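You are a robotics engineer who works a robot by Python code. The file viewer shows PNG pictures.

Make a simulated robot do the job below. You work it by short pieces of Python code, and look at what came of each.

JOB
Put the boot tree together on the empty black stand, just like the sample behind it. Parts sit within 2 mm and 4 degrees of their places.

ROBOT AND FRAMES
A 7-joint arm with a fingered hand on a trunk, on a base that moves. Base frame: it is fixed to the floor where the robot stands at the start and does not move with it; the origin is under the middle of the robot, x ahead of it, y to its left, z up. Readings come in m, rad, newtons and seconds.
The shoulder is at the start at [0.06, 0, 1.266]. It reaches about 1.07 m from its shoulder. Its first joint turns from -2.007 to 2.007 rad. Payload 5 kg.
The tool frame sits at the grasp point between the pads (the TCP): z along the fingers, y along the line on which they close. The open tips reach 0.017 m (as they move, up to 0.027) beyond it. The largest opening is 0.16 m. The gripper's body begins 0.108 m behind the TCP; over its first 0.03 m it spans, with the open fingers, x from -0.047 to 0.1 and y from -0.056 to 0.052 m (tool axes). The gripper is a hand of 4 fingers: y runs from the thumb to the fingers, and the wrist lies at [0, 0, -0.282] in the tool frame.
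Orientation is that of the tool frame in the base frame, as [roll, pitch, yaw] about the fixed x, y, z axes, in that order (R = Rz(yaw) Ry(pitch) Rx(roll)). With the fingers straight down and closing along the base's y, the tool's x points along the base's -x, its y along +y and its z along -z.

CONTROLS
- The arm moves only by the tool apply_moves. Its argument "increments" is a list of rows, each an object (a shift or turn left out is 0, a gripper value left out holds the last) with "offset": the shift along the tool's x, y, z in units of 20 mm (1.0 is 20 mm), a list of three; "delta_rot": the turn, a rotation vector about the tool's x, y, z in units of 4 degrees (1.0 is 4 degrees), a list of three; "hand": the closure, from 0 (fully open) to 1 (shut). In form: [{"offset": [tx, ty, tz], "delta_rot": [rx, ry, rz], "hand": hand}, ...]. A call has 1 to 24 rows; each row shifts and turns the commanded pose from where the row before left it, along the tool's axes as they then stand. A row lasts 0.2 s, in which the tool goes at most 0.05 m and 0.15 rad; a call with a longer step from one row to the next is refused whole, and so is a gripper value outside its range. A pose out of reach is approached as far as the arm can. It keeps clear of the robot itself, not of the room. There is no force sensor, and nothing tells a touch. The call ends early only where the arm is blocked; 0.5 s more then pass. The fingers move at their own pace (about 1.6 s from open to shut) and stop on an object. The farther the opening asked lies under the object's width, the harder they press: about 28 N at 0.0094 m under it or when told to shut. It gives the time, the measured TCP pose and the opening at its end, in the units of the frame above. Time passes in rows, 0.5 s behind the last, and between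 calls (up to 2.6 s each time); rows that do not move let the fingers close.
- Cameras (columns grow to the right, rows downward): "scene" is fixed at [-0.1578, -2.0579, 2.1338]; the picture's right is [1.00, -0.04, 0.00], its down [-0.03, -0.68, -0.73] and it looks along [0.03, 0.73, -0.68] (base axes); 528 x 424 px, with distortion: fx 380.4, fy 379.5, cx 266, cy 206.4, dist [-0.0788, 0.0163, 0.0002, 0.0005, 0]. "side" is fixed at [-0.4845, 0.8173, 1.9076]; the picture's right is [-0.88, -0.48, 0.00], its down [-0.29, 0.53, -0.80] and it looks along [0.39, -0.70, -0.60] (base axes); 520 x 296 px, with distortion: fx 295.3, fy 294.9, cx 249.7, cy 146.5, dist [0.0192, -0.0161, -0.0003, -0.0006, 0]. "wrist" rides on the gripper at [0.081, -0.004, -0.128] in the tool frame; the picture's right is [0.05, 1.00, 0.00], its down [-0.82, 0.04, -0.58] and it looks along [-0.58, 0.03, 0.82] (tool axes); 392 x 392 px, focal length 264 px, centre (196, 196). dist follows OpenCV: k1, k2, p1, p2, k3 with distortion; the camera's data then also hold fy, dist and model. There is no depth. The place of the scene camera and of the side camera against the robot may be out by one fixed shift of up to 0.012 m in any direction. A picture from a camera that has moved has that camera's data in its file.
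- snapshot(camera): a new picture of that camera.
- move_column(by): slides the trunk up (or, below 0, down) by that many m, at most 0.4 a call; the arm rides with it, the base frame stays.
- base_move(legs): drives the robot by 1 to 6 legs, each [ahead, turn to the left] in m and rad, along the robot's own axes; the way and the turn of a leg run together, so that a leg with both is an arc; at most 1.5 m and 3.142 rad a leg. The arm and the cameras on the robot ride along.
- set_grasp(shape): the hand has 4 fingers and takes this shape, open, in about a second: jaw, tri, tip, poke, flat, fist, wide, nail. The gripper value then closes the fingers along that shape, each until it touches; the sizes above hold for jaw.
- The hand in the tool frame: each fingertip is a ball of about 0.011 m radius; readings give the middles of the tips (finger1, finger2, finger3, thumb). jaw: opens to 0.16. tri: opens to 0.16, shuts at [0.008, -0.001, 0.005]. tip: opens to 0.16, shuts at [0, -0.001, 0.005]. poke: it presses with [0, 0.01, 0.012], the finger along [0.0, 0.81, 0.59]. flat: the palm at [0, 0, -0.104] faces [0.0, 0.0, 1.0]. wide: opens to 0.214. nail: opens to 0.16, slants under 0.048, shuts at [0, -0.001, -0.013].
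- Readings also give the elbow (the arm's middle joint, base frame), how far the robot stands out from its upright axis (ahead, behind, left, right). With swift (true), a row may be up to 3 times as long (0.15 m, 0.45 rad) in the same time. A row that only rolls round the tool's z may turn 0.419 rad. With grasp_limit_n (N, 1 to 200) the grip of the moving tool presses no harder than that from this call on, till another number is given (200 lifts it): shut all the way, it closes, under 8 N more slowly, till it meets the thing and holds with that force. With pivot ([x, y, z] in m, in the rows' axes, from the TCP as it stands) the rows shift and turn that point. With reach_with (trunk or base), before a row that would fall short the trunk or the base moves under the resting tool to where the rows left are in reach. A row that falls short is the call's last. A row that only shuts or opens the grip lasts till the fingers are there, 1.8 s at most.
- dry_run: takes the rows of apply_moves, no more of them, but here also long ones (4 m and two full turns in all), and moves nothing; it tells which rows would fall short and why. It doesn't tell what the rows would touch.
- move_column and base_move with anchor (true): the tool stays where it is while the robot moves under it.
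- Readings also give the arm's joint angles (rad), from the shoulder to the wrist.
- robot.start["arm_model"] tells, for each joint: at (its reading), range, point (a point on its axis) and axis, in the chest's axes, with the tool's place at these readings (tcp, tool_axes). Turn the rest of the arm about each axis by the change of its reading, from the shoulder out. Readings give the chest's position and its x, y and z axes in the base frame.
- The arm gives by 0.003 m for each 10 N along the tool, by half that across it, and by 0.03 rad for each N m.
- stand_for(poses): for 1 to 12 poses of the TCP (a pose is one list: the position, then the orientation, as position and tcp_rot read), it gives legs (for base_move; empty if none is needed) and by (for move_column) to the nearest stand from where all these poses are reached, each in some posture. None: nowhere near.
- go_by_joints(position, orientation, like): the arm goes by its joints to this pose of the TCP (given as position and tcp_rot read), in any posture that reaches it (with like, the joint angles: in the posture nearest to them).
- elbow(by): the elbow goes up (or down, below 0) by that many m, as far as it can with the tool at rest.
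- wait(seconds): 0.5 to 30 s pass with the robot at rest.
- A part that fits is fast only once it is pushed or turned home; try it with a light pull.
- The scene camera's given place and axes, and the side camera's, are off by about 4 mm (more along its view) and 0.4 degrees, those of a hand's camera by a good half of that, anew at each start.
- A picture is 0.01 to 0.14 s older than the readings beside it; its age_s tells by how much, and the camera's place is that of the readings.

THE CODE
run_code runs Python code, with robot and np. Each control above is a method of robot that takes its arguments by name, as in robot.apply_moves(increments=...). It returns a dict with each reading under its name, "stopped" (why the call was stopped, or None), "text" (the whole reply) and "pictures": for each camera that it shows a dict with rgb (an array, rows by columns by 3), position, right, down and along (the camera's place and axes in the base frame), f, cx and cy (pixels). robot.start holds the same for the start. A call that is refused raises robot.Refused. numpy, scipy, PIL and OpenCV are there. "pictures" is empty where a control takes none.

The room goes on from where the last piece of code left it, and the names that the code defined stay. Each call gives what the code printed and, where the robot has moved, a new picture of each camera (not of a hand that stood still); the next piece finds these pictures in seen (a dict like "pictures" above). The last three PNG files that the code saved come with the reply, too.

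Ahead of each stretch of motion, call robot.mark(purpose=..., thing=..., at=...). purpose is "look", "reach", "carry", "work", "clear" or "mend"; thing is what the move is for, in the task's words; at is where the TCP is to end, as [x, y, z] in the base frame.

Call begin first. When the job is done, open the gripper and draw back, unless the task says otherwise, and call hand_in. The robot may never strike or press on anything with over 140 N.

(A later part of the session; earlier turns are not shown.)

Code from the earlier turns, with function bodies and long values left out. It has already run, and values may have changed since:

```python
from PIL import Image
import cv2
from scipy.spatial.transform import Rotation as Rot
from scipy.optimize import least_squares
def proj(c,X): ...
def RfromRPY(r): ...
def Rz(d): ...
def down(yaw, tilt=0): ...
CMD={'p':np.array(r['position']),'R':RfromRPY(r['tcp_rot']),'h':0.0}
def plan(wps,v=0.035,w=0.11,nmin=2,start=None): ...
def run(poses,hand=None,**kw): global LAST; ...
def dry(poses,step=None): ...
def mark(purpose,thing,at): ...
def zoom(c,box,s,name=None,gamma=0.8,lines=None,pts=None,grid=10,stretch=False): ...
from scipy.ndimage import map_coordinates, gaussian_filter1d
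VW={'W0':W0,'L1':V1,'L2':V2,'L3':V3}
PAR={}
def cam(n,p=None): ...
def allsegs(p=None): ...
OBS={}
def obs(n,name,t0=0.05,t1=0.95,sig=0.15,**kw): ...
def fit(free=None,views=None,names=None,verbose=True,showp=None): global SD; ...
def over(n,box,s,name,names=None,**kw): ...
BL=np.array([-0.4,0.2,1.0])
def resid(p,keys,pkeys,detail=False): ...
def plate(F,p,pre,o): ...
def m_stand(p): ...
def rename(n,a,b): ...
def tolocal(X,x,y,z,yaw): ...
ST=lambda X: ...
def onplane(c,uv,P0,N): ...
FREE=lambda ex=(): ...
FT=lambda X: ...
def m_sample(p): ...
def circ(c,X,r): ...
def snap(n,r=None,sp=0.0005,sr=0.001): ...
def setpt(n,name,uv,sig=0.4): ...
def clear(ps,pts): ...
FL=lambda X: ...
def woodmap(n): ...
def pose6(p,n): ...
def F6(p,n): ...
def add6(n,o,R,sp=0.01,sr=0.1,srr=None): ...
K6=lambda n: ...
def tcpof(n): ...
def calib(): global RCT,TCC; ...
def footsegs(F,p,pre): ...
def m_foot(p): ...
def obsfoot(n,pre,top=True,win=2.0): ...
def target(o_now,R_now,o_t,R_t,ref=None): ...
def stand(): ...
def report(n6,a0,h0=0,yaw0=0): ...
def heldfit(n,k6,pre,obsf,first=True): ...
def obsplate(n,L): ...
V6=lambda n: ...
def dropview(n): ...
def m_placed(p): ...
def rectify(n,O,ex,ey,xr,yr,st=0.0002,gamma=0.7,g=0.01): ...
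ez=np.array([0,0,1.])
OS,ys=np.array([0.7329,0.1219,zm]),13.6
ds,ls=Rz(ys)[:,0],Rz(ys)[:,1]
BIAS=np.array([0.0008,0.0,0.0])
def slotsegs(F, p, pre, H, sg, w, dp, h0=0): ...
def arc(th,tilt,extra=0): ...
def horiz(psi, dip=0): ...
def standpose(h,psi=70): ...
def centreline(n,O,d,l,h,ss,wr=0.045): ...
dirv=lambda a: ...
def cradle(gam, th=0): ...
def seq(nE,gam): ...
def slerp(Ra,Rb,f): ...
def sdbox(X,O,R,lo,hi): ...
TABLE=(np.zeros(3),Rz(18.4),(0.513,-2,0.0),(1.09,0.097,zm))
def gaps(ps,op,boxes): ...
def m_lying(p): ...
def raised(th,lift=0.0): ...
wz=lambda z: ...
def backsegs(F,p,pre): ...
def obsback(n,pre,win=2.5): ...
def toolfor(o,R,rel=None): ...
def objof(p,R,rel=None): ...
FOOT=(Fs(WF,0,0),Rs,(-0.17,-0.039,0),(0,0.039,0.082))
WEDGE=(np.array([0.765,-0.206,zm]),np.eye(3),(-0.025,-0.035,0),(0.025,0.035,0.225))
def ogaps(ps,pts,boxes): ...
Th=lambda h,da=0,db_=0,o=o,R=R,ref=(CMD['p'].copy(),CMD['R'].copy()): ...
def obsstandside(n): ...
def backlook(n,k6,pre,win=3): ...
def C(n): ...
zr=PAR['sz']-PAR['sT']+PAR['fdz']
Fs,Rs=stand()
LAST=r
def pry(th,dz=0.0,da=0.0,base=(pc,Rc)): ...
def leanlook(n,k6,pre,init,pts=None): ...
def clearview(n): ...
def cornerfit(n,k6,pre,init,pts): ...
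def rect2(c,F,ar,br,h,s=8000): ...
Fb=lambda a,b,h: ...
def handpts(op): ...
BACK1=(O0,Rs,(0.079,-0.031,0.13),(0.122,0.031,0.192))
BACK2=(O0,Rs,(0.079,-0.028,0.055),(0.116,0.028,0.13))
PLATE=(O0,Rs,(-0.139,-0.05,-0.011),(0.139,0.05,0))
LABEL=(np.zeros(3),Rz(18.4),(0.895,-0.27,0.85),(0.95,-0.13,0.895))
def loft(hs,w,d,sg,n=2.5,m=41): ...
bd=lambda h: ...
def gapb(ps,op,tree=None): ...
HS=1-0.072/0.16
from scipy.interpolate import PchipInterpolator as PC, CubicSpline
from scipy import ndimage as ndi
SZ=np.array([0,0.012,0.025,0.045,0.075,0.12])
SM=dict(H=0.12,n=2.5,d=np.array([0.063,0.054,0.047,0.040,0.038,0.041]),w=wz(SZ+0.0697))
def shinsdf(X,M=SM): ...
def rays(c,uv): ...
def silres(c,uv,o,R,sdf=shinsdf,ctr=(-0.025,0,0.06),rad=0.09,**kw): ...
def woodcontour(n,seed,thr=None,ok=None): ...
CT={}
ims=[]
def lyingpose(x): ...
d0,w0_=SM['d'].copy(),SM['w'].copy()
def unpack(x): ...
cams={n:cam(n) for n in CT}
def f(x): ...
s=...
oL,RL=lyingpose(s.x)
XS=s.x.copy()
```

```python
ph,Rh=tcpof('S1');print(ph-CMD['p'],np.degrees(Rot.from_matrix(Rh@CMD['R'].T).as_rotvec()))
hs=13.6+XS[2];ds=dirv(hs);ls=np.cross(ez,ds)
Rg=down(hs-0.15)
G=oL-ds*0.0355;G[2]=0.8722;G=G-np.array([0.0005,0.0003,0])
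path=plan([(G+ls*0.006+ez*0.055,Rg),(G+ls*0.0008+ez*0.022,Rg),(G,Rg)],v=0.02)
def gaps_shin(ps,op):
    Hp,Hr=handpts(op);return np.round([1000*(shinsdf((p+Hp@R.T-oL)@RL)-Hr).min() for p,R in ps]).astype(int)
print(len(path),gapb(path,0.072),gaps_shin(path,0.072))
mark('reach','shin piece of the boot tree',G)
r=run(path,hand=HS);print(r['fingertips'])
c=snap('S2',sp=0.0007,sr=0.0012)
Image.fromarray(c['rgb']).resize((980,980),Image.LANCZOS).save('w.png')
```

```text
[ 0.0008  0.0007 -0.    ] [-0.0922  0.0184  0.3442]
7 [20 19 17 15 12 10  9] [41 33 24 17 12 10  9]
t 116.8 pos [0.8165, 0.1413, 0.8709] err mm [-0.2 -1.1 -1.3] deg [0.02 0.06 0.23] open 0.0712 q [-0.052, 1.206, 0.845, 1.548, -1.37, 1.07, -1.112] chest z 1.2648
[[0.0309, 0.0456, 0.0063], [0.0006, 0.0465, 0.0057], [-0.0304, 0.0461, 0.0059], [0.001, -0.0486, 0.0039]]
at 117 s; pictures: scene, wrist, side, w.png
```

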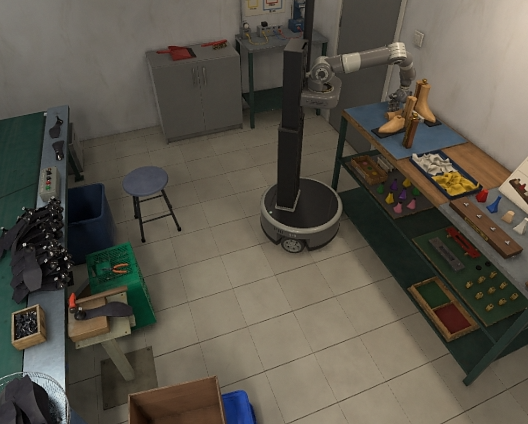

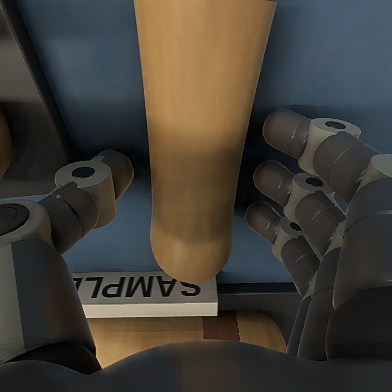

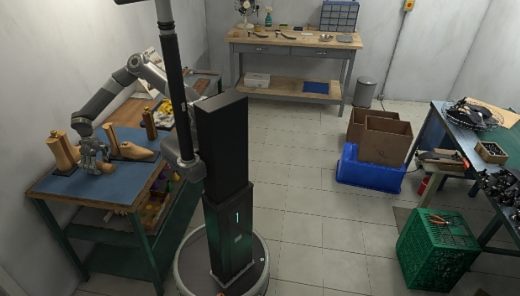

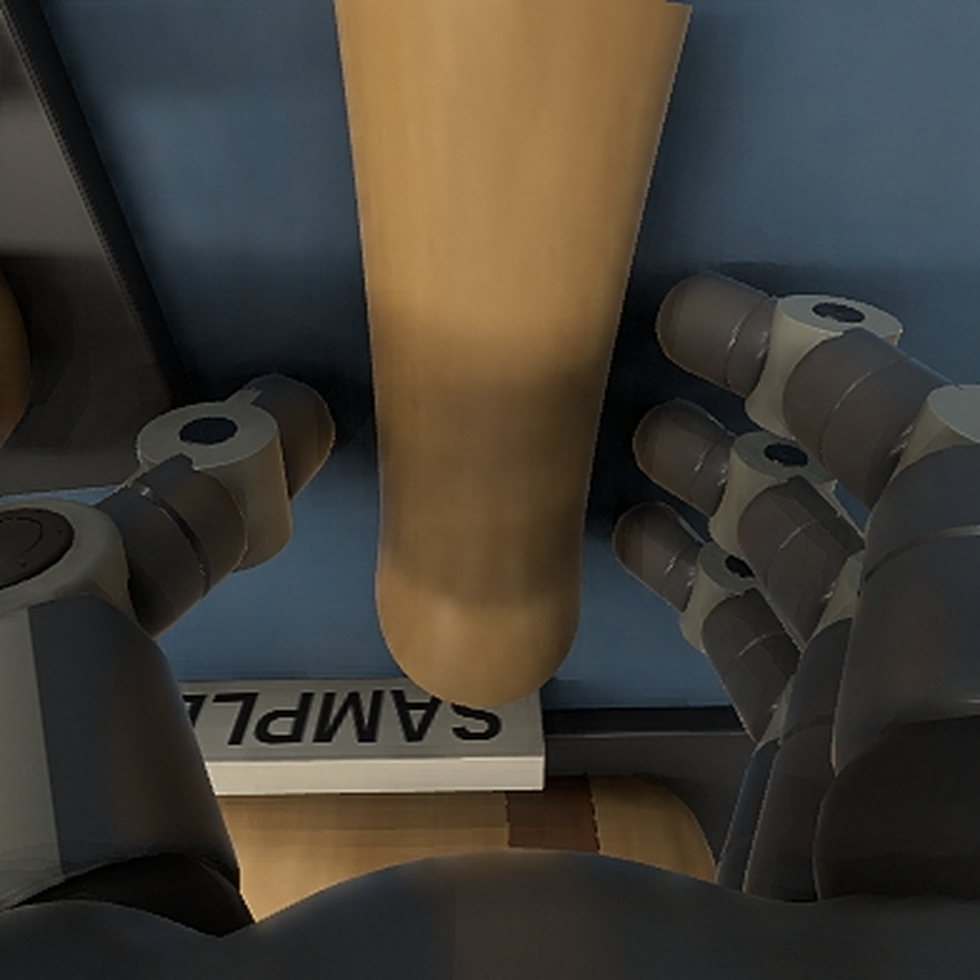

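```python
def silpts(c,o,R,step=2.0):
    P=loft(np.linspace(0,SM['H'],49),CubicSpline(SZ,SM['w']),CubicSpline(SZ,SM['d']),-1,SM['n'],81)[:49*96].reshape(49,96,3)
    M=np.zeros((392*4+800,392*4+800),np.uint8)
    UV=[(proj(c,o+p@R.T)*4+400) for p in P]
    for a,b in zip(UV[:-1],UV[1:]): cv2.fillConvexPoly(M,cv2.convexHull(np.vstack([a,b]).round().astype(np.int32)),1)
    cs=max(cv2.findContours(M,cv2.RETR_EXTERNAL,cv2.CHAIN_APPROX_NONE)[0],key=len)[:,0].astype(float)
    sm=ndi.gaussian_filter1d(cs,4,axis=0,mode='wrap');tg=np.roll(sm,-3,0)-np.roll(sm,3,0);tg/=np.linalg.norm(tg,axis=1)[:,None]+1e-9
    nr=np.c_[-tg[:,1],tg[:,0]];k=slice(None,None,int(step*4));return (sm[k]-400)/4,nr[k]
def siledges(n,o,R,win=3,ok=None,thr=3):
    c=cam(n);img=VW[n]['rgb'].astype(float);P,N=silpts(c,o,R);out=[];s=np.arange(-win-1.5,win+1.51,0.1)
    for q,nr in zip(P,N):
        if q.min()<4 or q.max()>388 or (ok and not ok(q)): continue
        d=np.array([nr[1],-nr[0]]);pr=np.zeros((len(s),3))
        for o_ in(-0.7,0,0.7):
            pp=q+d*o_+np.outer(s,nr)-0.5
            for k in range(3): pr[:,k]+=map_coordinates(img[...,k],[pp[:,1],pp[:,0]],order=1,mode='nearest')/3
        m=np.linalg.norm(gaussian_filter1d(pr,5,axis=0,order=1)*10,axis=1);m[np.abs(s)>win]=-1;i=m.argmax()
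        if m[i]>thr and abs(s[i])<win-0.05: out.append(q+nr*s[i])
    return np.array(out)
def shinfit(n,o,R,sp=(3,3,3),sr=(3,3,3),wins=(4,2),ok=None,show=None,box=(90,0,310,330)):
    c=cam(n);x=np.zeros(6);ctr=np.array([-0.012,0,0.035])
    def ps(x):
        R1=R@Rot.from_rotvec(np.radians(x[3:])).as_matrix();return o+R@(ctr+x[:3]*1e-3)-R1@ctr,R1
    for w in wins:
        E=siledges(n,*ps(x),win=w,ok=ok)
        f=lambda x:np.r_[silres(c,E,*ps(x))/0.5,x/np.r_[sp,sr]]
        s=least_squares(f,x,loss='cauchy',jac=lambda x:np.array([(f(x+0.05*e)-f(x-0.05*e))/0.1 for e in np.eye(6)]).T,max_nfev=15);x=s.x
    d=silres(c,E,*ps(x));print(n,'shift mm',x[:3].round(2),'turn deg',x[3:].round(2),'n',len(E),'res',np.median(d).round(2),(1.48*np.median(np.abs(d))).round(2),'sd',np.sqrt(np.diag(np.linalg.inv(s.jac.T@s.jac))).round(2))
    if show:
        P,_=silpts(c,*ps(x),0.5);im=zoom(c,box,3,None,pts=E,grid=20)
        for q in P: cv2.circle(im,(int((q[0]-box[0])*3),int((q[1]-box[1])*3)),0,(255,0,0),-1)
        Image.fromarray(im).save(show)
    return ps(x)
def inhand(n,o,R):
    ph,Rh=tcpof(n);rel=(Rh.T@(o-ph),Rh.T@R)
    print('in hand',np.round(rel[0]*1000,2),np.round(np.degrees(Rot.from_matrix(rel[1]@RH0.T).as_rotvec()),2));return rel
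RH0=down(hs).T@RL
o2,R2=shinfit('S2',oL,RL);inhand('S2',o2,R2)
mark('reach','shin piece of the boot tree',G)
r=run([(CMD['p'],CMD['R'])],hand=1.0);print(r['fingertips'])
c=snap('S3',sp=0.0007,sr=0.0012)
o3,R3=shinfit('S3',o2,R2,show='a.png');REL=inhand('S3',o3,R3)
print('tips in shin frame',np.round((tcpof('S3')[0]+c['tips']@tcpof('S3')[1].T-o3)@R3*1000,1))
```

```text
S2 shift mm [-0.9  -1.68  1.23] turn deg [ 0.02 -0.28 -0.04] n 296 res -0.01 0.18 sd [0.15 0.03 0.33 0.04 0.14 0.26]
in hand [-35.24   1.17  18.9 ] [-0.15  0.16  0.18]
t 118.3 pos [0.8167, 0.1409, 0.8703] err mm [ 0.  -1.5 -1.9] deg [0.02 0.06 0.23] open 0.0478 q [-0.051, 1.204, 0.845, 1.55, -1.37, 1.068, -1.112] chest z 1.2648
[[0.0299, 0.0356, 0.0063], [-0.0001, 0.035, 0.0061], [-0.0301, 0.0342, 0.0067], [0.0004, -0.0344, 0.0045]]
S3 shift mm [-0.67  1.86  0.58] turn deg [ 0.49 -0.12 -0.22] n 295 res -0.0 0.2 sd [0.17 0.04 0.34 0.05 0.14 0.29]
in hand [-35.29   0.36  18.81] [-0.25  0.23  0.58]
tips in shin frame [[-12.1 -34.6  65.6]
 [-12.4 -34.3  35.6]
 [-11.9 -33.8   5.6]
 [-14.3  35.1  35.4]]
at 118 s; pictures: scene, wrist, side, a.png
```

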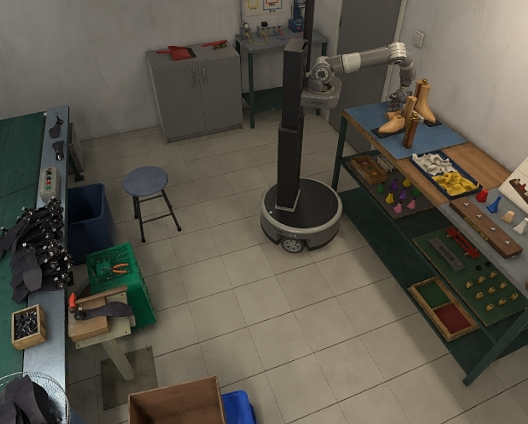

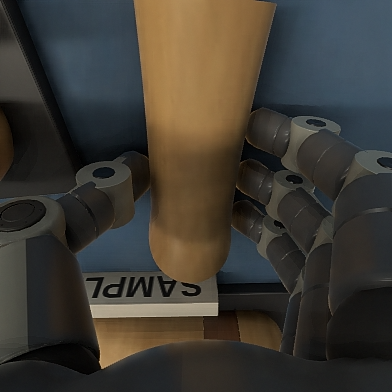

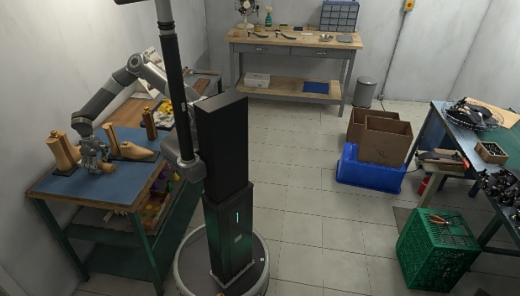

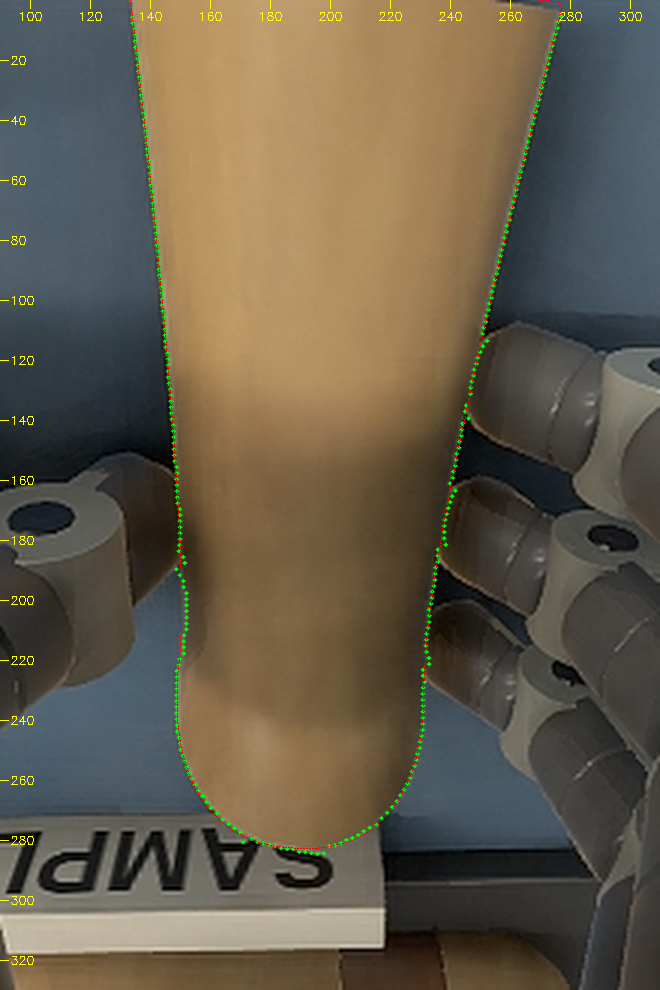

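```python
PVS=oL+RL@np.array([0,0,SM['H']]);base=(CMD['p'].copy(),CMD['R'].copy())
def raisep(th,dz=0):
    D=Rot.from_rotvec(-ls*np.radians(th)).as_matrix();return (PVS+D@(base[0]-PVS)+ez*dz,D@base[1])
ps=[raisep(t,z) for t,z in ((1.5,0.0003),(4,0.0005),(7.5,0.0005),(10.5,0.0005),(12,0.0005))]
print(gapb(ps,0.05))
mark('carry','shin piece of the boot tree',ps[-1][0])
r=run(ps);print(r['fingertips'])
def shinlook(n,**kw):
    c=snap(n,sp=0.0007,sr=0.0012);o,R=objof(*tcpof(n));o,R=shinfit(n,o,R,**kw);return o,R,inhand(n,o,R)
o4_,R4_,rel4=shinlook('S4',show='a.png')
```

```text
[15 14 14 13 13]
t 119.7 pos [0.8113, 0.141, 0.8894] err mm [ 0.5  0.1 -0.3] deg [ 0.02  0.15 -0.09] open 0.0477 q [0.012, 1.098, 0.838, 1.796, -1.59, 0.815, -0.721] chest z 1.2663
[[0.0305, 0.0358, 0.0061], [-0.0001, 0.035, 0.0061], [-0.0301, 0.0342, 0.0067], [0.0004, -0.0344, 0.0045]]
S4 shift mm [-0.12 -0.    0.06] turn deg [0.01 0.51 0.27] n 297 res -0.0 0.21 sd [0.16 0.04 0.31 0.05 0.14 0.28]
in hand [-35.34   0.3   18.39] [ 0.02 -0.28  0.59]
at 120 s; pictures: scene, wrist, side, a.png
```

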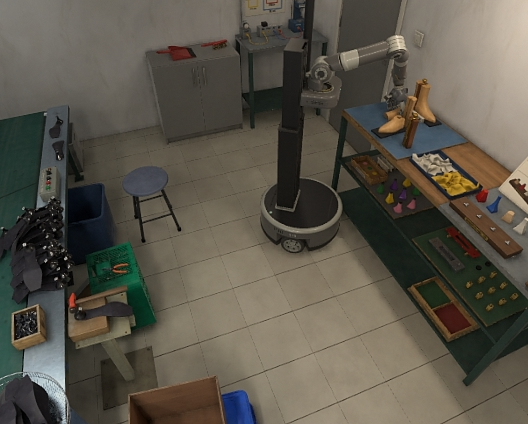

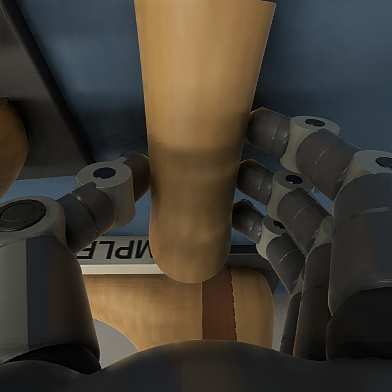

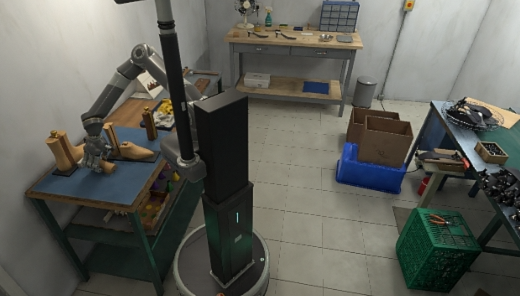

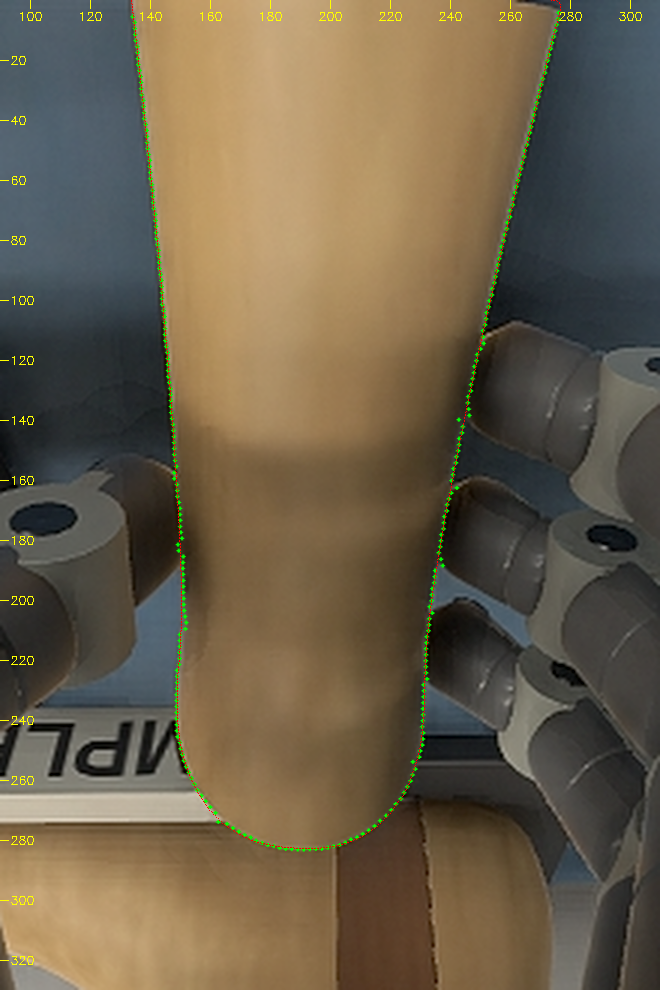

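```python
REL=rel4
SP=loft(np.linspace(0,SM['H'],7),CubicSpline(SZ,SM['w']),CubicSpline(SZ,SM['d']),-1,SM['n'],13)
AS=0.0502;fH=PAR['fH']
RT=toolfor(Fs(AS,0.0004,fH),Rs)[1]
Rr=lambda yaw,th,ph_:down(yaw,th)@Rz(ph_)
A=raisep(30,0.006)
B=(np.array([0.760,0.125,0.985]),Rr(15,52,22))
Cc=(np.array([0.720,0.085,1.035]),Rr(18,74,90))
D=(np.array([0.730,0.005,1.03]),Rr(22,88,160))
E=toolfor(Fs(AS-0.002,0.0004,fH+0.03),Rs)
print(np.degrees(Rot.from_matrix(Rr(22.87,90,180).T@E[1]).as_rotvec()),E[0])
path=plan([A,B,Cc,D,E],v=0.03,w=0.135)
print(len(path))
bx=dict(foot=FOOT,label=LABEL,wedge=WEDGE,table=TABLE,plate=PLATE)
for k,v in gaps(path,0.05,bx).items(): print(k,v)
print('back',gapb(path,0.05))
for k,v in ogaps(path,SP,dict(foot=FOOT,table=TABLE,b1=BACK1,b2=BACK2)).items(): print('shin-',k,v)
dry(path+[toolfor(Fs(AS,0.0004,fH),Rs)])
print(gaps([toolfor(Fs(AS,0.0004,fH),Rs)],0.05,bx))
```

```text
[-0.0175  0.276  -0.5872] [ 0.7678 -0.0082  0.9985]
29
foot [34 26 19 18 26 36 42 43 44 46 49 52 55 58 60 62 64 64 64 63 61 58 52 48 44 39 22  5 -2]
label [ 54  59  69  84 105 127 145 157 167 175 183 190 196 200 203 205 206 207 209 210 213 215 217 219 217 211 192 174 166]
wedge [224 221 217 213 208 204 202 202 203 205 209 213 217 221 217 206 195 178 162 145 129 115 102  91  83  76  69  66  66]
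table [ 16  22  31  45  64  86 104 111 116 119 120 119 117 116 115 113 111 110 111 112 115 118 122 127 130 125 111  97  91]
plate [ 32  38  48  61  77  92 103 108 112 114 114 115 115 116 116 116 115 115 115 116 117 119 121 124 120 114  99  85  79]
back [13 14 16 21 33 45 52 59 65 70 74 73 68 64 60 55 51 49 48 51 54 56 59 61 63 62 50 39 34]
shin- foot [67 66 66 69 72 72 73 73 73 75 75 76 75 74 72 68 64 59 55 51 47 45 43 42 42 41 32 23 18]
shin- table [  1   2   5  12  25  38  49  56  65  75  86  97 110 122 135 146 149 145 142 139 137 136 135 135 135 134 125 115 111]
shin- b1 [95 88 80 73 66 60 55 52 50 49 50 53 56 59 56 53 50 48 48 51 53 55 57 58 60 59 48 37 32]
shin- b2 [73 71 70 67 63 61 58 55 53 53 55 58 61 64 66 67 66 64 62 61 61 61 62 63 63 61 49 37 32]
would fall short: row 6, 7, 8, 9, 10, 11, 12 (row 6: joint 4 at its end (1 is at the shoulder); short by 0.015 m and 0.209 rad; another posture of the arm reaches the last pose; with reach_with the robot looks for a place from which the rows are in reach)
fingertips at the last pose, as now bent (base frame): [[0.789, -0.038, 0.998], [0.789, -0.037, 0.968], [0.789, -0.037, 0.938], [0.76, 0.026, 0.968]]
{'foot': array([-32]), 'label': array([153]), 'wedge': array([67]), 'table': array([61]), 'plate': array([49])}
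at 120 s; pictures: scene, wrist, side
```

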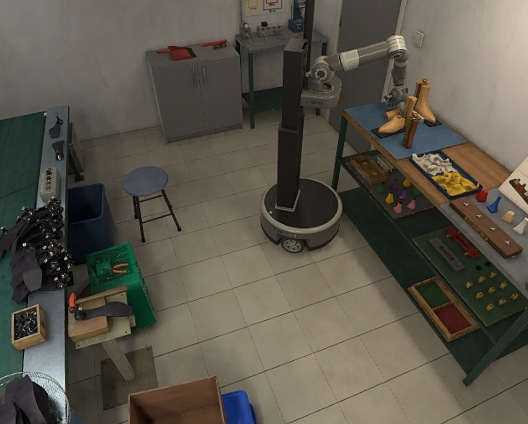

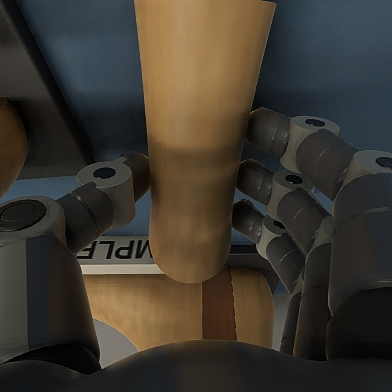

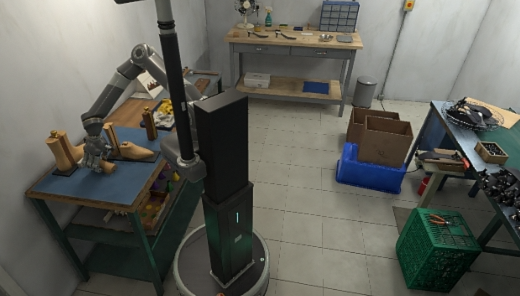

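```python
AM=robot.start['arm_model']
def fk(q,r=None):
    r=r or LAST;Rc_=np.array(r['chest axes']).T;pc_=np.array(r['chest position'])
    Rr_=np.eye(3);t=np.zeros(3);pts=[];ax=[]
    for i in range(7):
        a=np.array(AM['axis'][i]);p=np.array(AM['point'][i]);pts.append(pc_+Rc_@(Rr_@p+t));ax.append(Rc_@Rr_@a)
        D=Rot.from_rotvec(a/np.linalg.norm(a)*(q[i]-AM['at'][i])).as_matrix();t=t+Rr_@(p-D@p);Rr_=Rr_@D
    return pc_+Rc_@(Rr_@np.array(AM['tcp'])+t),Rc_@Rr_@np.array(AM['tool_axes']).T,np.array(pts),np.array(ax)
def ikpath(ps,q=None):
    q=np.array(q if q is not None else LAST['joint angles'],float);out=[]
    for p,R in ps:
        for it in range(30):
            p1,R1,P,A_=fk(q);e=np.r_[p-p1,Rot.from_matrix(R@R1.T).as_rotvec()]
            if np.linalg.norm(e)<1e-5: break
            J=np.vstack([np.cross(A_,p1-P).T,A_.T]);q=q+J.T@np.linalg.solve(J@J.T+1e-5*np.eye(6),e)*0.7
        out.append(q.copy())
    return np.array(out)
print(fk(LAST['joint angles'])[0],LAST['position'],LAST['elbow'],fk(LAST['joint angles'])[2][3])
A=raisep(26,0.006)
rv=Rot.from_matrix(A[1].T@E[1]).as_rotvec()
if rv[2]<0: rv=rv-rv/np.linalg.norm(rv)*2*np.pi
gR=lambda f:A[1]@Rot.from_rotvec(rv*f).as_matrix()
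wps=[A,(np.array([0.778,0.142,0.975]),gR(0.1)),(np.array([0.758,0.135,1.03]),gR(0.3)),(np.array([0.748,0.09,1.06]),gR(0.55)),(np.array([0.748,0.025,1.045]),gR(0.82)),E]
path=plan(wps,v=0.03,w=0.135)
print(len(path),np.degrees(np.linalg.norm(rv)))
Q=ikpath(path);print(Q[::3].round(2));print([np.round(fk(q)[2][[3,5]],2).tolist() for q in Q[::4]])
for k,v in gaps(path,0.05,bx).items(): print(k,v)
print('back',gapb(path,0.05))
for k,v in ogaps(path,SP,dict(foot=FOOT,table=TABLE,b1=BACK1,b2=BACK2)).items(): print('shin-',k,v)
dry(path+[toolfor(Fs(AS,0.0004,fH),Rs)])
```

```text
[0.8102 0.1417 0.8872] [0.8113, 0.141, 0.8894] [0.5927, -0.1244, 1.4177] [ 0.5927 -0.1267  1.419 ]
30 174.63951214966625
[[ 0.02  1.07  0.83  1.85 -1.66  0.77 -0.62]
 [ 0.12  0.95  0.86  2.11 -2.17  0.66  0.01]
 [ 0.38  0.91  1.05  2.16 -1.75  0.44 -0.03]
 [ 0.59  0.97  1.16  2.23 -1.73  0.3   0.18]
 [ 0.79  1.15  1.25  2.29 -1.91  0.26  0.47]
 [ 0.98  1.39  1.29  2.34 -1.98  0.23  0.61]
 [ 1.16  1.67  1.28  2.37 -2.06  0.24  0.72]
 [ 1.36  1.93  1.2   2.38 -2.13  0.25  0.81]
 [ 1.59  2.2   1.08  2.39 -2.22  0.29  0.91]
 [ 1.87  2.44  0.87  2.35 -2.33  0.31  1.03]]
[[[0.59, -0.13, 1.43], [0.74, 0.12, 1.16]], [[0.54, -0.17, 1.49], [0.67, 0.08, 1.21]], [[0.49, -0.26, 1.48], [0.66, 0.01, 1.24]], [[0.44, -0.35, 1.41], [0.64, -0.05, 1.23]], [[0.37, -0.41, 1.29], [0.6, -0.11, 1.18]], [[0.27, -0.41, 1.15], [0.56, -0.15, 1.12]], [[0.18, -0.34, 1.02], [0.52, -0.15, 1.06]], [[0.13, -0.23, 0.94], [0.51, -0.12, 1.0]]]
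foot [34 27 21 25 40 49 56 61 65 68 71 73 75 76 77 77 77 76 74 72 71 69 68 64 55 43 29 15  3 -2]
label [ 53  57  67  84 107 123 136 147 157 166 173 179 186 193 199 203 205 205 204 203 202 201 200 199 197 191 183 175 168 166]
wedge [223 221 218 216 215 213 209 201 193 186 177 167 157 146 136 126 118 111 104  99  95  93  90  87  84  79  73  69  67  66]
table [ 15  20  31  56  88 102 112 121 128 134 139 144 149 153 156 157 156 154 153 151 150 149 148 148 147 135 121 107  96  91]
plate [ 31  36  47  66  89 104 115 124 131 137 141 145 147 148 149 149 149 147 146 144 143 141 140 140 136 124 110  95  84  79]
back [13 13 15 19 26 33 40 48 55 62 69 75 77 69 59 48 37 26 15  6  7 13 19 25 30 33 34 34 34 34]
shin- foot [66 65 67 75 83 88 93 95 96 96 96 96 94 93 91 88 85 82 78 74 70 65 61 58 54 48 39 30 22 18]
shin- table [  0   0   7  25  53  73  88 102 115 126 137 149 158 161 163 164 164 163 161 159 156 154 151 149 146 140 132 122 115 111]
shin- b1 [95 89 81 73 68 67 66 64 62 60 59 57 55 54 52 45 38 29 23 15 10 16 21 27 31 34 34 33 32 32]
shin- b2 [73 71 69 69 70 70 70 70 71 71 72 72 71 69 68 66 64 61 56 51 46 42 40 40 40 37 34 33 32 32]
every row is in reach
fingertips at the last pose, as now bent (base frame): [[0.789, -0.038, 0.998], [0.789, -0.037, 0.968], [0.789, -0.037, 0.938], [0.76, 0.026, 0.968]]
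at 120 s; pictures: scene, wrist, side
```

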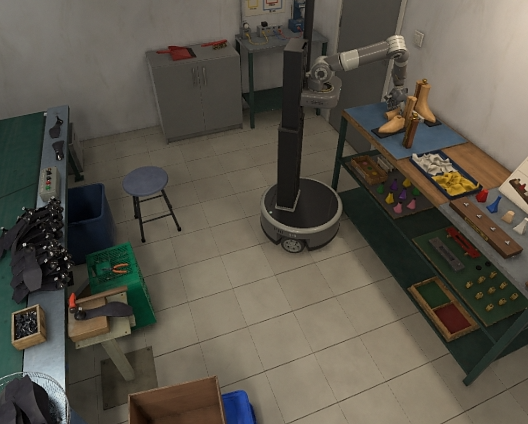

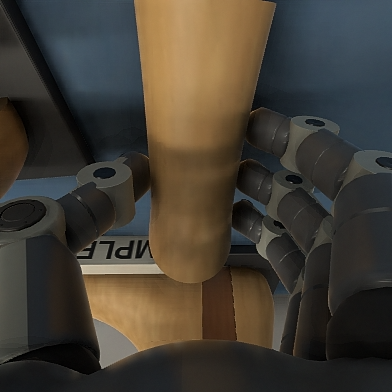

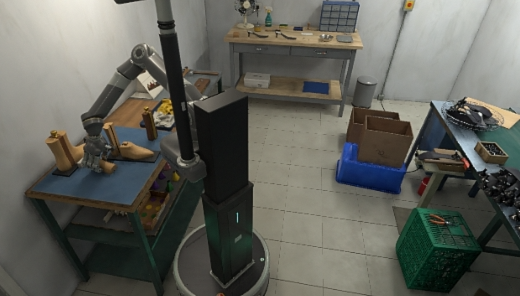

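```python
wps=[A,(np.array([0.777,0.142,0.975]),gR(0.1)),(np.array([0.750,0.132,1.025]),gR(0.3)),(np.array([0.727,0.082,1.048]),gR(0.55)),(np.array([0.735,0.018,1.033]),gR(0.82)),E]
path=plan(wps,v=0.03,w=0.135)
print(len(path))
for k,v in gaps(path,0.05,dict(foot=FOOT,wedge=WEDGE)).items(): print(k,v)
print('back',gapb(path,0.05))
for k,v in ogaps(path,SP,dict(foot=FOOT,b1=BACK1)).items(): print('shin-',k,v)
dry(path[:24]);dry(path+[toolfor(Fs(AS,0.0004,fH),Rs)])
print(np.round([Rot.from_matrix(a[1].T@b[1]).magnitude() for a,b in zip(path[:-1],path[1:])],3))
print(np.round([np.linalg.norm(a[0]-b[0])*1000 for a,b in zip(path[:-1],path[1:])]))
```

```text
30
foot [34 27 21 25 40 49 55 59 63 65 67 67 68 68 68 68 67 66 64 62 60 58 57 53 45 35 24 11  2 -2]
wedge [224 221 218 216 215 213 208 200 192 184 174 165 154 145 136 128 120 113 107 103 100  94  90  85  80  74  69  67  66  66]
back [13 13 15 19 26 34 42 51 60 68 76 81 78 67 55 45 35 28 24 23 27 32 37 41 44 44 42 38 35 34]
shin- foot [66 65 67 75 83 88 92 93 92 91 90 88 86 83 81 79 76 72 68 63 58 54 49 46 43 38 32 26 21 18]
shin- b1 [95 89 81 73 68 68 66 65 63 61 61 62 63 61 56 51 45 39 32 29 30 35 39 42 44 44 41 37 33 32]
every row is in reach
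fingertips at the last pose, as now bent (base frame): [[0.753, 0.014, 1.076], [0.759, 0.002, 1.05], [0.766, -0.011, 1.023], [0.716, 0.045, 1.017]]
every row is in reach
fingertips at the last pose, as now bent (base frame): [[0.789, -0.038, 0.998], [0.789, -0.037, 0.968], [0.789, -0.037, 0.938], [0.76, 0.026, 0.968]]
[0.099 0.104 0.089 0.135 0.145 0.13  0.118 0.111 0.108 0.108 0.112 0.115 0.117 0.119 0.119 0.119 0.119 0.118 0.117 0.116 0.116 0.116 0.116 0.116
 0.117 0.117 0.117 0.088 0.041]
[ 8. 15. 24. 29. 19. 14. 12. 10.  9.  8.  8. 10. 10. 10. 10.  9.  9.  9. 10. 10. 10. 10.  9.  8. 10. 12. 13. 10.  5.]
at 120 s; pictures: scene, wrist, side
```

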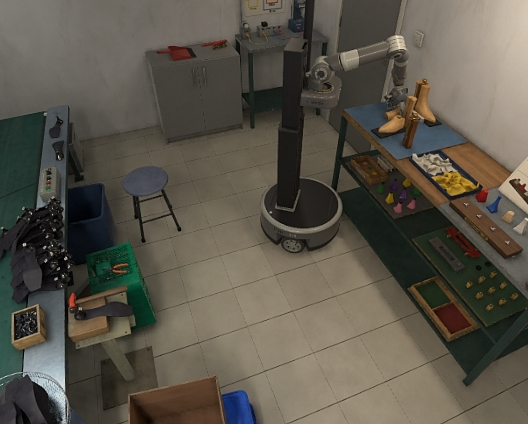

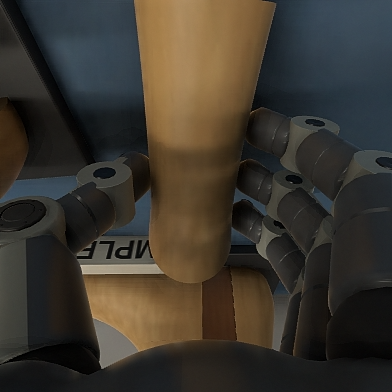

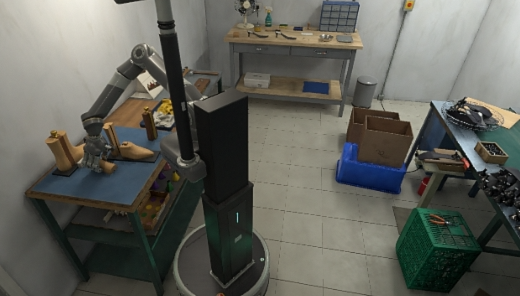

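```python
mid=lambda a,b,f:(a[0]+(b[0]-a[0])*f,a[1]@Rot.from_rotvec(Rot.from_matrix(a[1].T@b[1]).as_rotvec()*f).as_matrix())
first=[mid((CMD['p'],CMD['R']),path[0],0.35)]+path[:22]+[mid(path[21],path[22],0.5)]
mark('carry','shin piece of the boot tree',E[0])
r=run(first);print(r['fingertips'],r['elbow'])
c=snap('S5',sp=0.0007,sr=0.0012)
Image.fromarray(c['rgb']).resize((980,980),Image.LANCZOS).save('w.png')
if not r['stopped'] and r['opening']>0.045:
    r=run(plan([path[24],path[26],E],v=0.02,w=0.135));print(r['fingertips'],r['elbow'])
    c=snap('S6',sp=0.0007,sr=0.0012)
    Image.fromarray(c['rgb']).resize((980,980),Image.LANCZOS).save('w2.png')
```

```text
t 125.0 pos [0.7328, 0.0323, 1.0384] err mm [ 1.3 -1.  -0.7] deg [ 0.26 -0.16  0.33] open 0.0471 q [1.428, 1.916, 1.122, 2.391, -2.019, 0.157, 0.744] chest z 1.2643
[[0.0305, 0.0358, 0.0061], [-0.0005, 0.0332, 0.006], [-0.0301, 0.0342, 0.0067], [0.0004, -0.0344, 0.0045]] [0.2238, -0.4038, 1.1155]
t 126.7 pos [0.7336, 0.0232, 1.0348] err mm [-34.2  31.4  36.3] deg [-29.44  -9.82  19.15] open 0.0471 q [1.471, 1.951, 1.068, 2.396, -2.475, 0.108, 1.267] chest z 1.2645
[[0.0299, 0.0335, 0.0069], [-0.0005, 0.0332, 0.006], [-0.0301, 0.0342, 0.0067], [0.0004, -0.0344, 0.0045]] [0.208, -0.3974, 1.107]
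at 127 s; pictures: scene, wrist, side, w.png, w2.png
```

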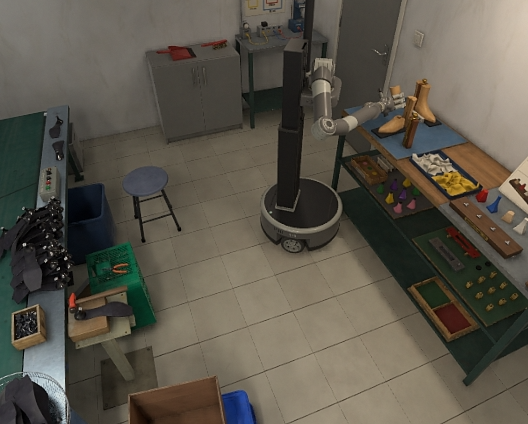

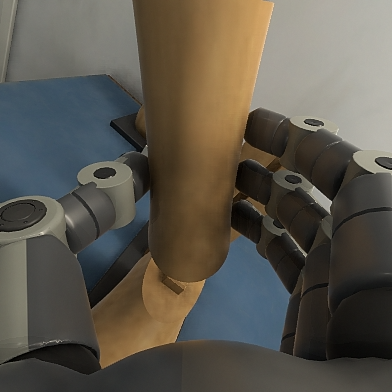

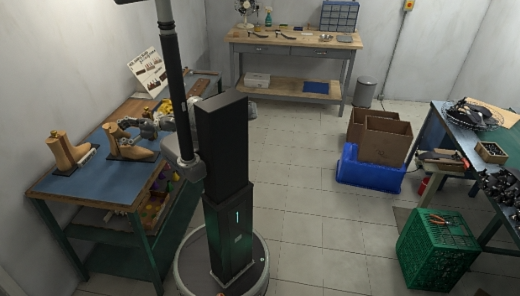

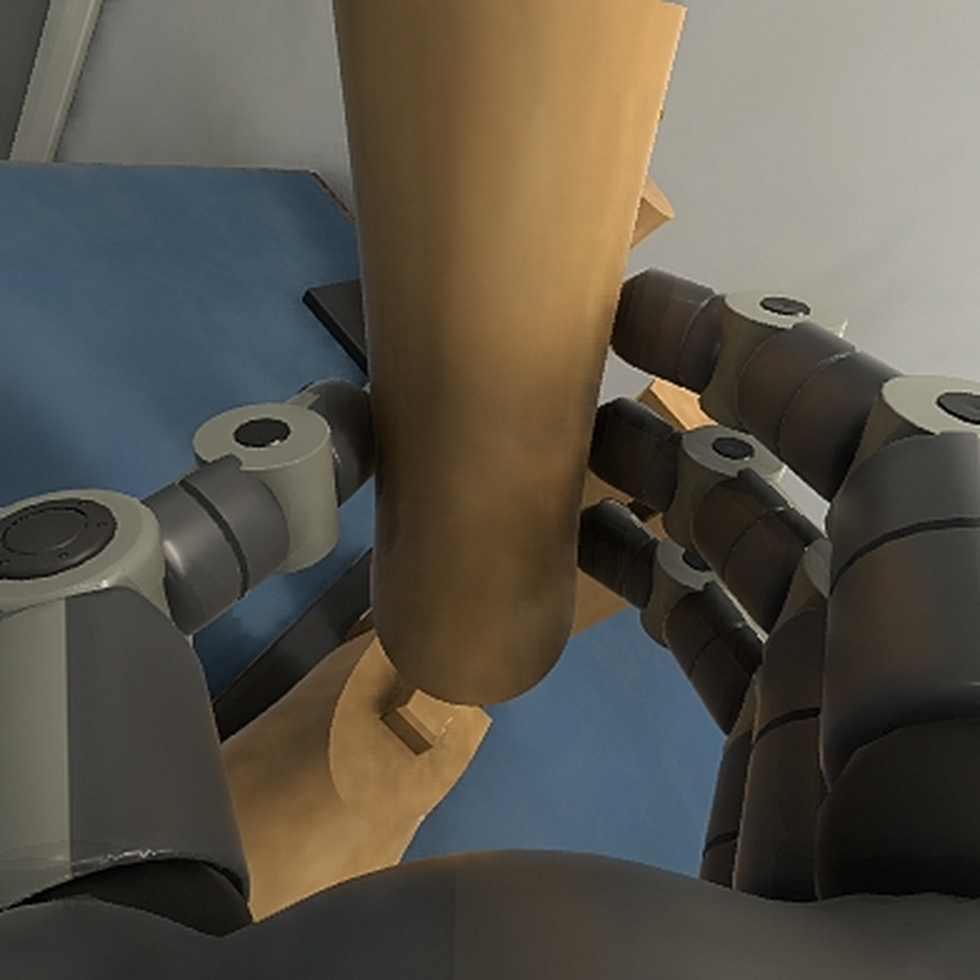

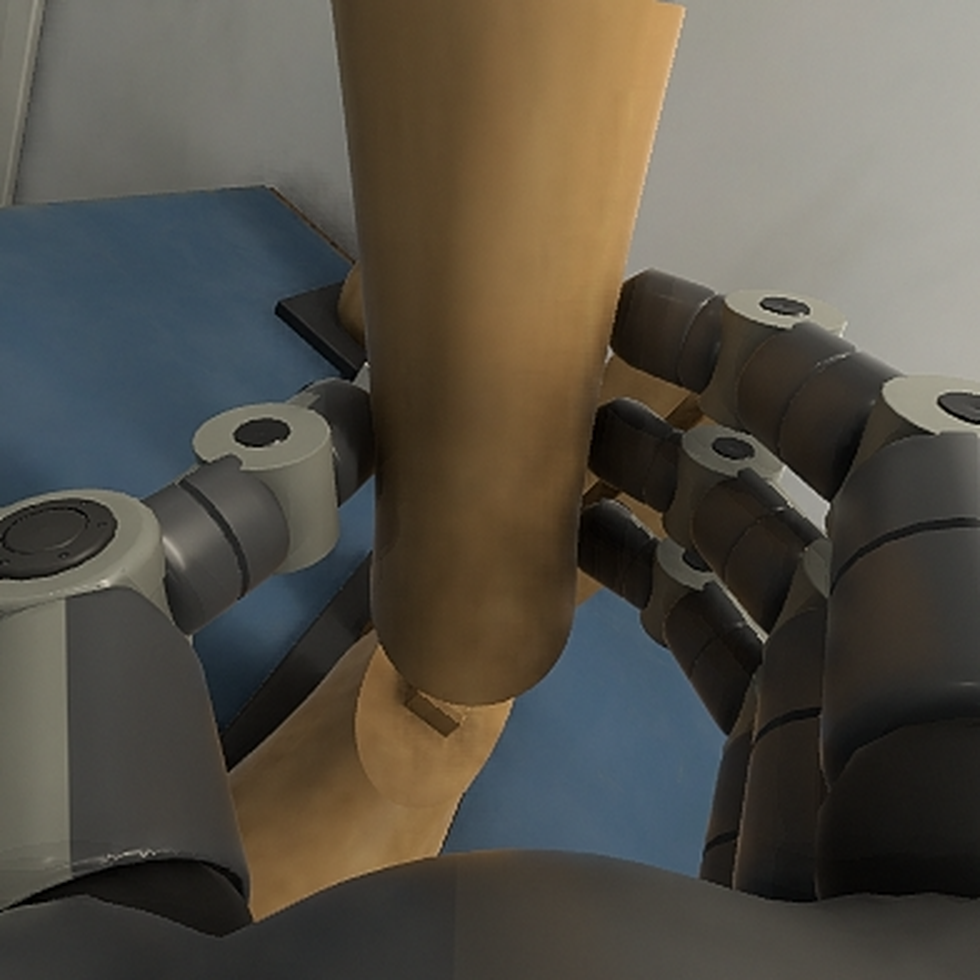

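```python
print(r['text'])
for n in ['S5','S6']:
    o,R=objof(*tcpof(n));o,R=shinfit(n,o,R,ok=lambda q:not(q[0]>225 and 105<q[1]<250),show='a.png');inhand(n,o,R)
d=robot.dry_run(increments=[{'offset':[0,0,0],'delta_rot':[0,0,0]}]);print(d['text'])
```

```text
t: 126.7
position: [0.7336, 0.0232, 1.0348]
tcp_rot: [1.807, -1.023, 2.078]
opening: 0.0471
shape: jaw
fingertips: [[0.0299, 0.0335, 0.0069], [-0.0005, 0.0332, 0.006], [-0.0301, 0.0342, 0.0067], [0.0004, -0.0344, 0.0045]]
joint angles: [1.471, 1.951, 1.068, 2.396, -2.475, 0.108, 1.267]
elbow: [0.208, -0.3974, 1.107]
out of reach, approached as far as the arm can: row 3 (row 3: the arm would meet the robot's body; short by 0.009 m and 0.122 rad)
joints allow a turn about the tool's z of: [0.0, -4.712]
trunk travel left (down, up): [-0.875, 0.115]
robot x, y, heading: [0.1868, -0.0269, -0.301]
stands out: [0.569, 0.302, 0.345, 0.429]
chest position: [0.1874, -0.0273, 1.2645]
chest axes: [[0.9551, -0.2963, -0.0001], [0.2963, 0.9551, 0.0], [0.0, 0.0, 1.0]]
S5 shift mm [ 0.53  0.47 -0.09] turn deg [-0.11  0.23 -0.41] n 225 res -0.01 0.26 sd [0.36 0.07 0.57 0.08 0.19 0.34]
in hand [-35.47  -0.02  18.78] [-0.39 -0.51  0.48]
S6 shift mm [ 0.47  0.4  -0.07] turn deg [-0.25  0.21 -0.97] n 225 res -0.03 0.23 sd [0.35 0.07 0.55 0.08 0.2  0.39]
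in hand [-35.46   0.26  18.73] [-0.95 -0.49  0.33]
every row is in reach
fingertips at the last pose, as now bent (base frame): [[0.751, 0.019, 1.077], [0.758, 0.006, 1.051], [0.766, -0.008, 1.026], [0.714, 0.047, 1.017]]
at 127 s; pictures: scene, wrist, side, a.png
```

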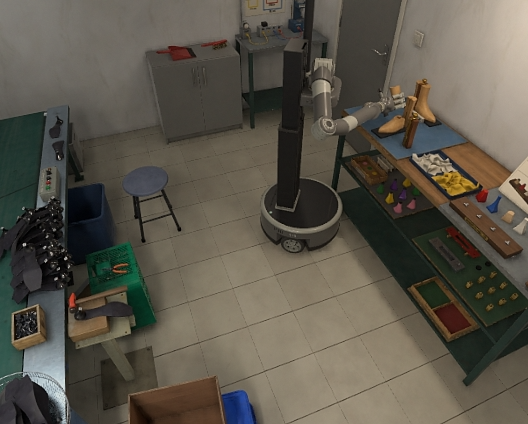

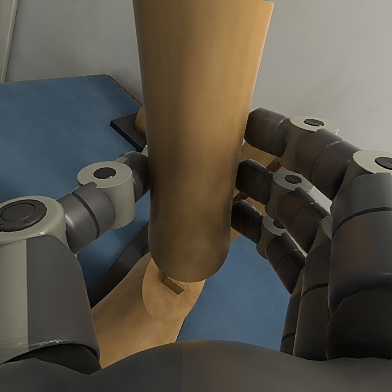

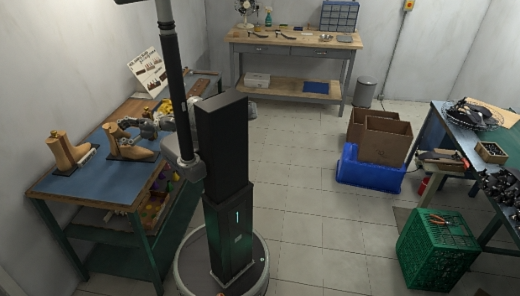

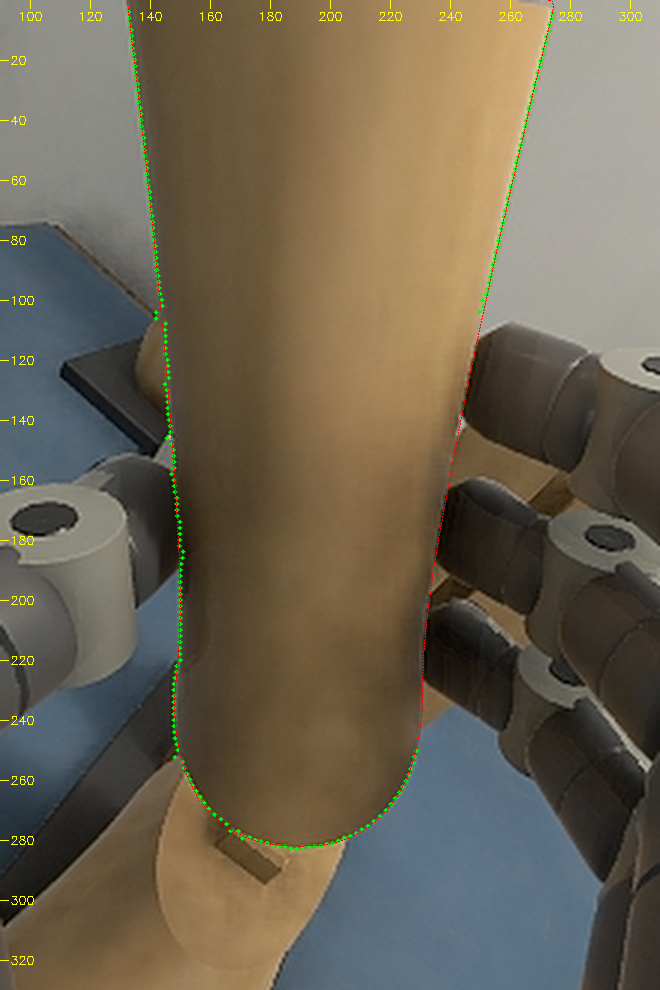

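```python
CMD['p']=np.array(r['position'])-BIAS;CMD['R']=RfromRPY(r['tcp_rot'])
def nullsweep(q,pose,n=14,st=0.1,sgn=1):
    out=[];q=ikpath([pose],q)[0];prev=None
    for i in range(n*5):
        p1,R1,P,A_=fk(q);J=np.vstack([np.cross(A_,p1-P).T,A_.T]);v=np.linalg.svd(J)[2][-1]
        if prev is None:
            dz=fk(q+1e-3*v)[2][3,2]-P[3,2];v=v*np.sign(dz)*sgn
        else: v=v*np.sign(v@prev)
        prev=v
        if i%5==0: out.append(np.r_[q,P[3]])
        q=ikpath([pose],q+v*st/2)[0]
    return np.array(out)
q0=np.array(r['joint angles'])
np.set_printoptions(linewidth=160,suppress=True)
print(nullsweep(q0,(CMD['p'],CMD['R'])).round(2))
print(nullsweep(ikpath(plan([E],w=0.03),q0)[-1],E).round(2))
rest=plan([E],v=0.02,w=0.12);dry(rest)
```

```text
[[ 1.47  1.95  1.07  2.4  -2.47  0.11  1.27  0.21 -0.4   1.1 ]
 [ 1.46  1.93  1.07  2.4  -2.64  0.09  1.45  0.21 -0.4   1.11]
 [ 1.45  1.92  1.06  2.4  -2.81  0.09  1.63  0.21 -0.4   1.12]
 [ 1.45  1.9   1.06  2.4  -2.98  0.08  1.81  0.22 -0.4   1.12]
 [ 1.44  1.89  1.06  2.4  -3.16  0.08  1.99  0.22 -0.41  1.12]
 [ 1.43  1.88  1.05  2.4  -3.33  0.08  2.17  0.22 -0.41  1.13]
 [ 1.43  1.87  1.05  2.4  -3.51  0.09  2.35  0.22 -0.41  1.13]
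 [ 1.42  1.86  1.05  2.4  -3.68  0.09  2.53  0.22 -0.41  1.14]
 [ 1.41  1.84  1.04  2.4  -3.86  0.11  2.71  0.23 -0.41  1.14]
 [ 1.39  1.82  1.04  2.4  -4.03  0.13  2.88  0.23 -0.42  1.15]
 [ 1.37  1.78  1.03  2.4  -4.2   0.16  3.05  0.24 -0.42  1.16]
 [ 1.34  1.73  1.01  2.4  -4.37  0.23  3.21  0.25 -0.43  1.18]
 [ 1.28  1.63  0.97  2.4  -4.5   0.35  3.34  0.27 -0.43  1.22]
 [ 1.19  1.52  0.92  2.4  -4.59  0.51  3.4   0.31 -0.43  1.26]]
[[ 1.9   2.46  0.81  2.32 -2.57  0.25  1.35  0.14 -0.24  0.95]
 [ 1.86  2.43  0.83  2.32 -2.72  0.22  1.54  0.14 -0.25  0.95]
 [ 1.82  2.4   0.84  2.32 -2.88  0.21  1.73  0.14 -0.27  0.96]
 [ 1.79  2.38  0.85  2.32 -3.04  0.2   1.91  0.15 -0.28  0.97]
 [ 1.76  2.35  0.86  2.32 -3.21  0.19  2.1   0.15 -0.29  0.97]
 [ 1.73  2.33  0.86  2.32 -3.38  0.2   2.28  0.16 -0.29  0.98]
 [ 1.7   2.3   0.87  2.32 -3.55  0.21  2.46  0.16 -0.3   0.99]
 [ 1.67  2.28  0.88  2.32 -3.71  0.23  2.64  0.17 -0.31  0.99]
 [ 1.63  2.24  0.88  2.32 -3.88  0.26  2.81  0.17 -0.33  1.01]
 [ 1.58  2.19  0.88  2.32 -4.04  0.3   2.98  0.18 -0.34  1.02]
 [ 1.52  2.13  0.88  2.32 -4.19  0.38  3.14  0.2  -0.36  1.04]
 [ 1.43  2.04  0.88  2.32 -4.33  0.49  3.28  0.22 -0.38  1.07]
 [ 1.33  1.93  0.86  2.32 -4.42  0.63  3.38  0.25 -0.4   1.1 ]
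 [ 1.23  1.82  0.83  2.32 -4.49  0.8   3.45  0.29 -0.41  1.14]]
would fall short: row 1, 2, 3, 4, 5, 6, 7, 8 (row 1: the arm would meet the robot's body; short by 0.003 m and 0.035 rad; another posture of the arm reaches the last pose; with reach_with the robot looks for a place from which the rows are in reach)
fingertips at the last pose, as now bent (base frame): [[0.786, -0.037, 1.029], [0.786, -0.037, 0.999], [0.787, -0.038, 0.969], [0.758, 0.025, 0.998]]
at 127 s; pictures: scene, wrist, side
```

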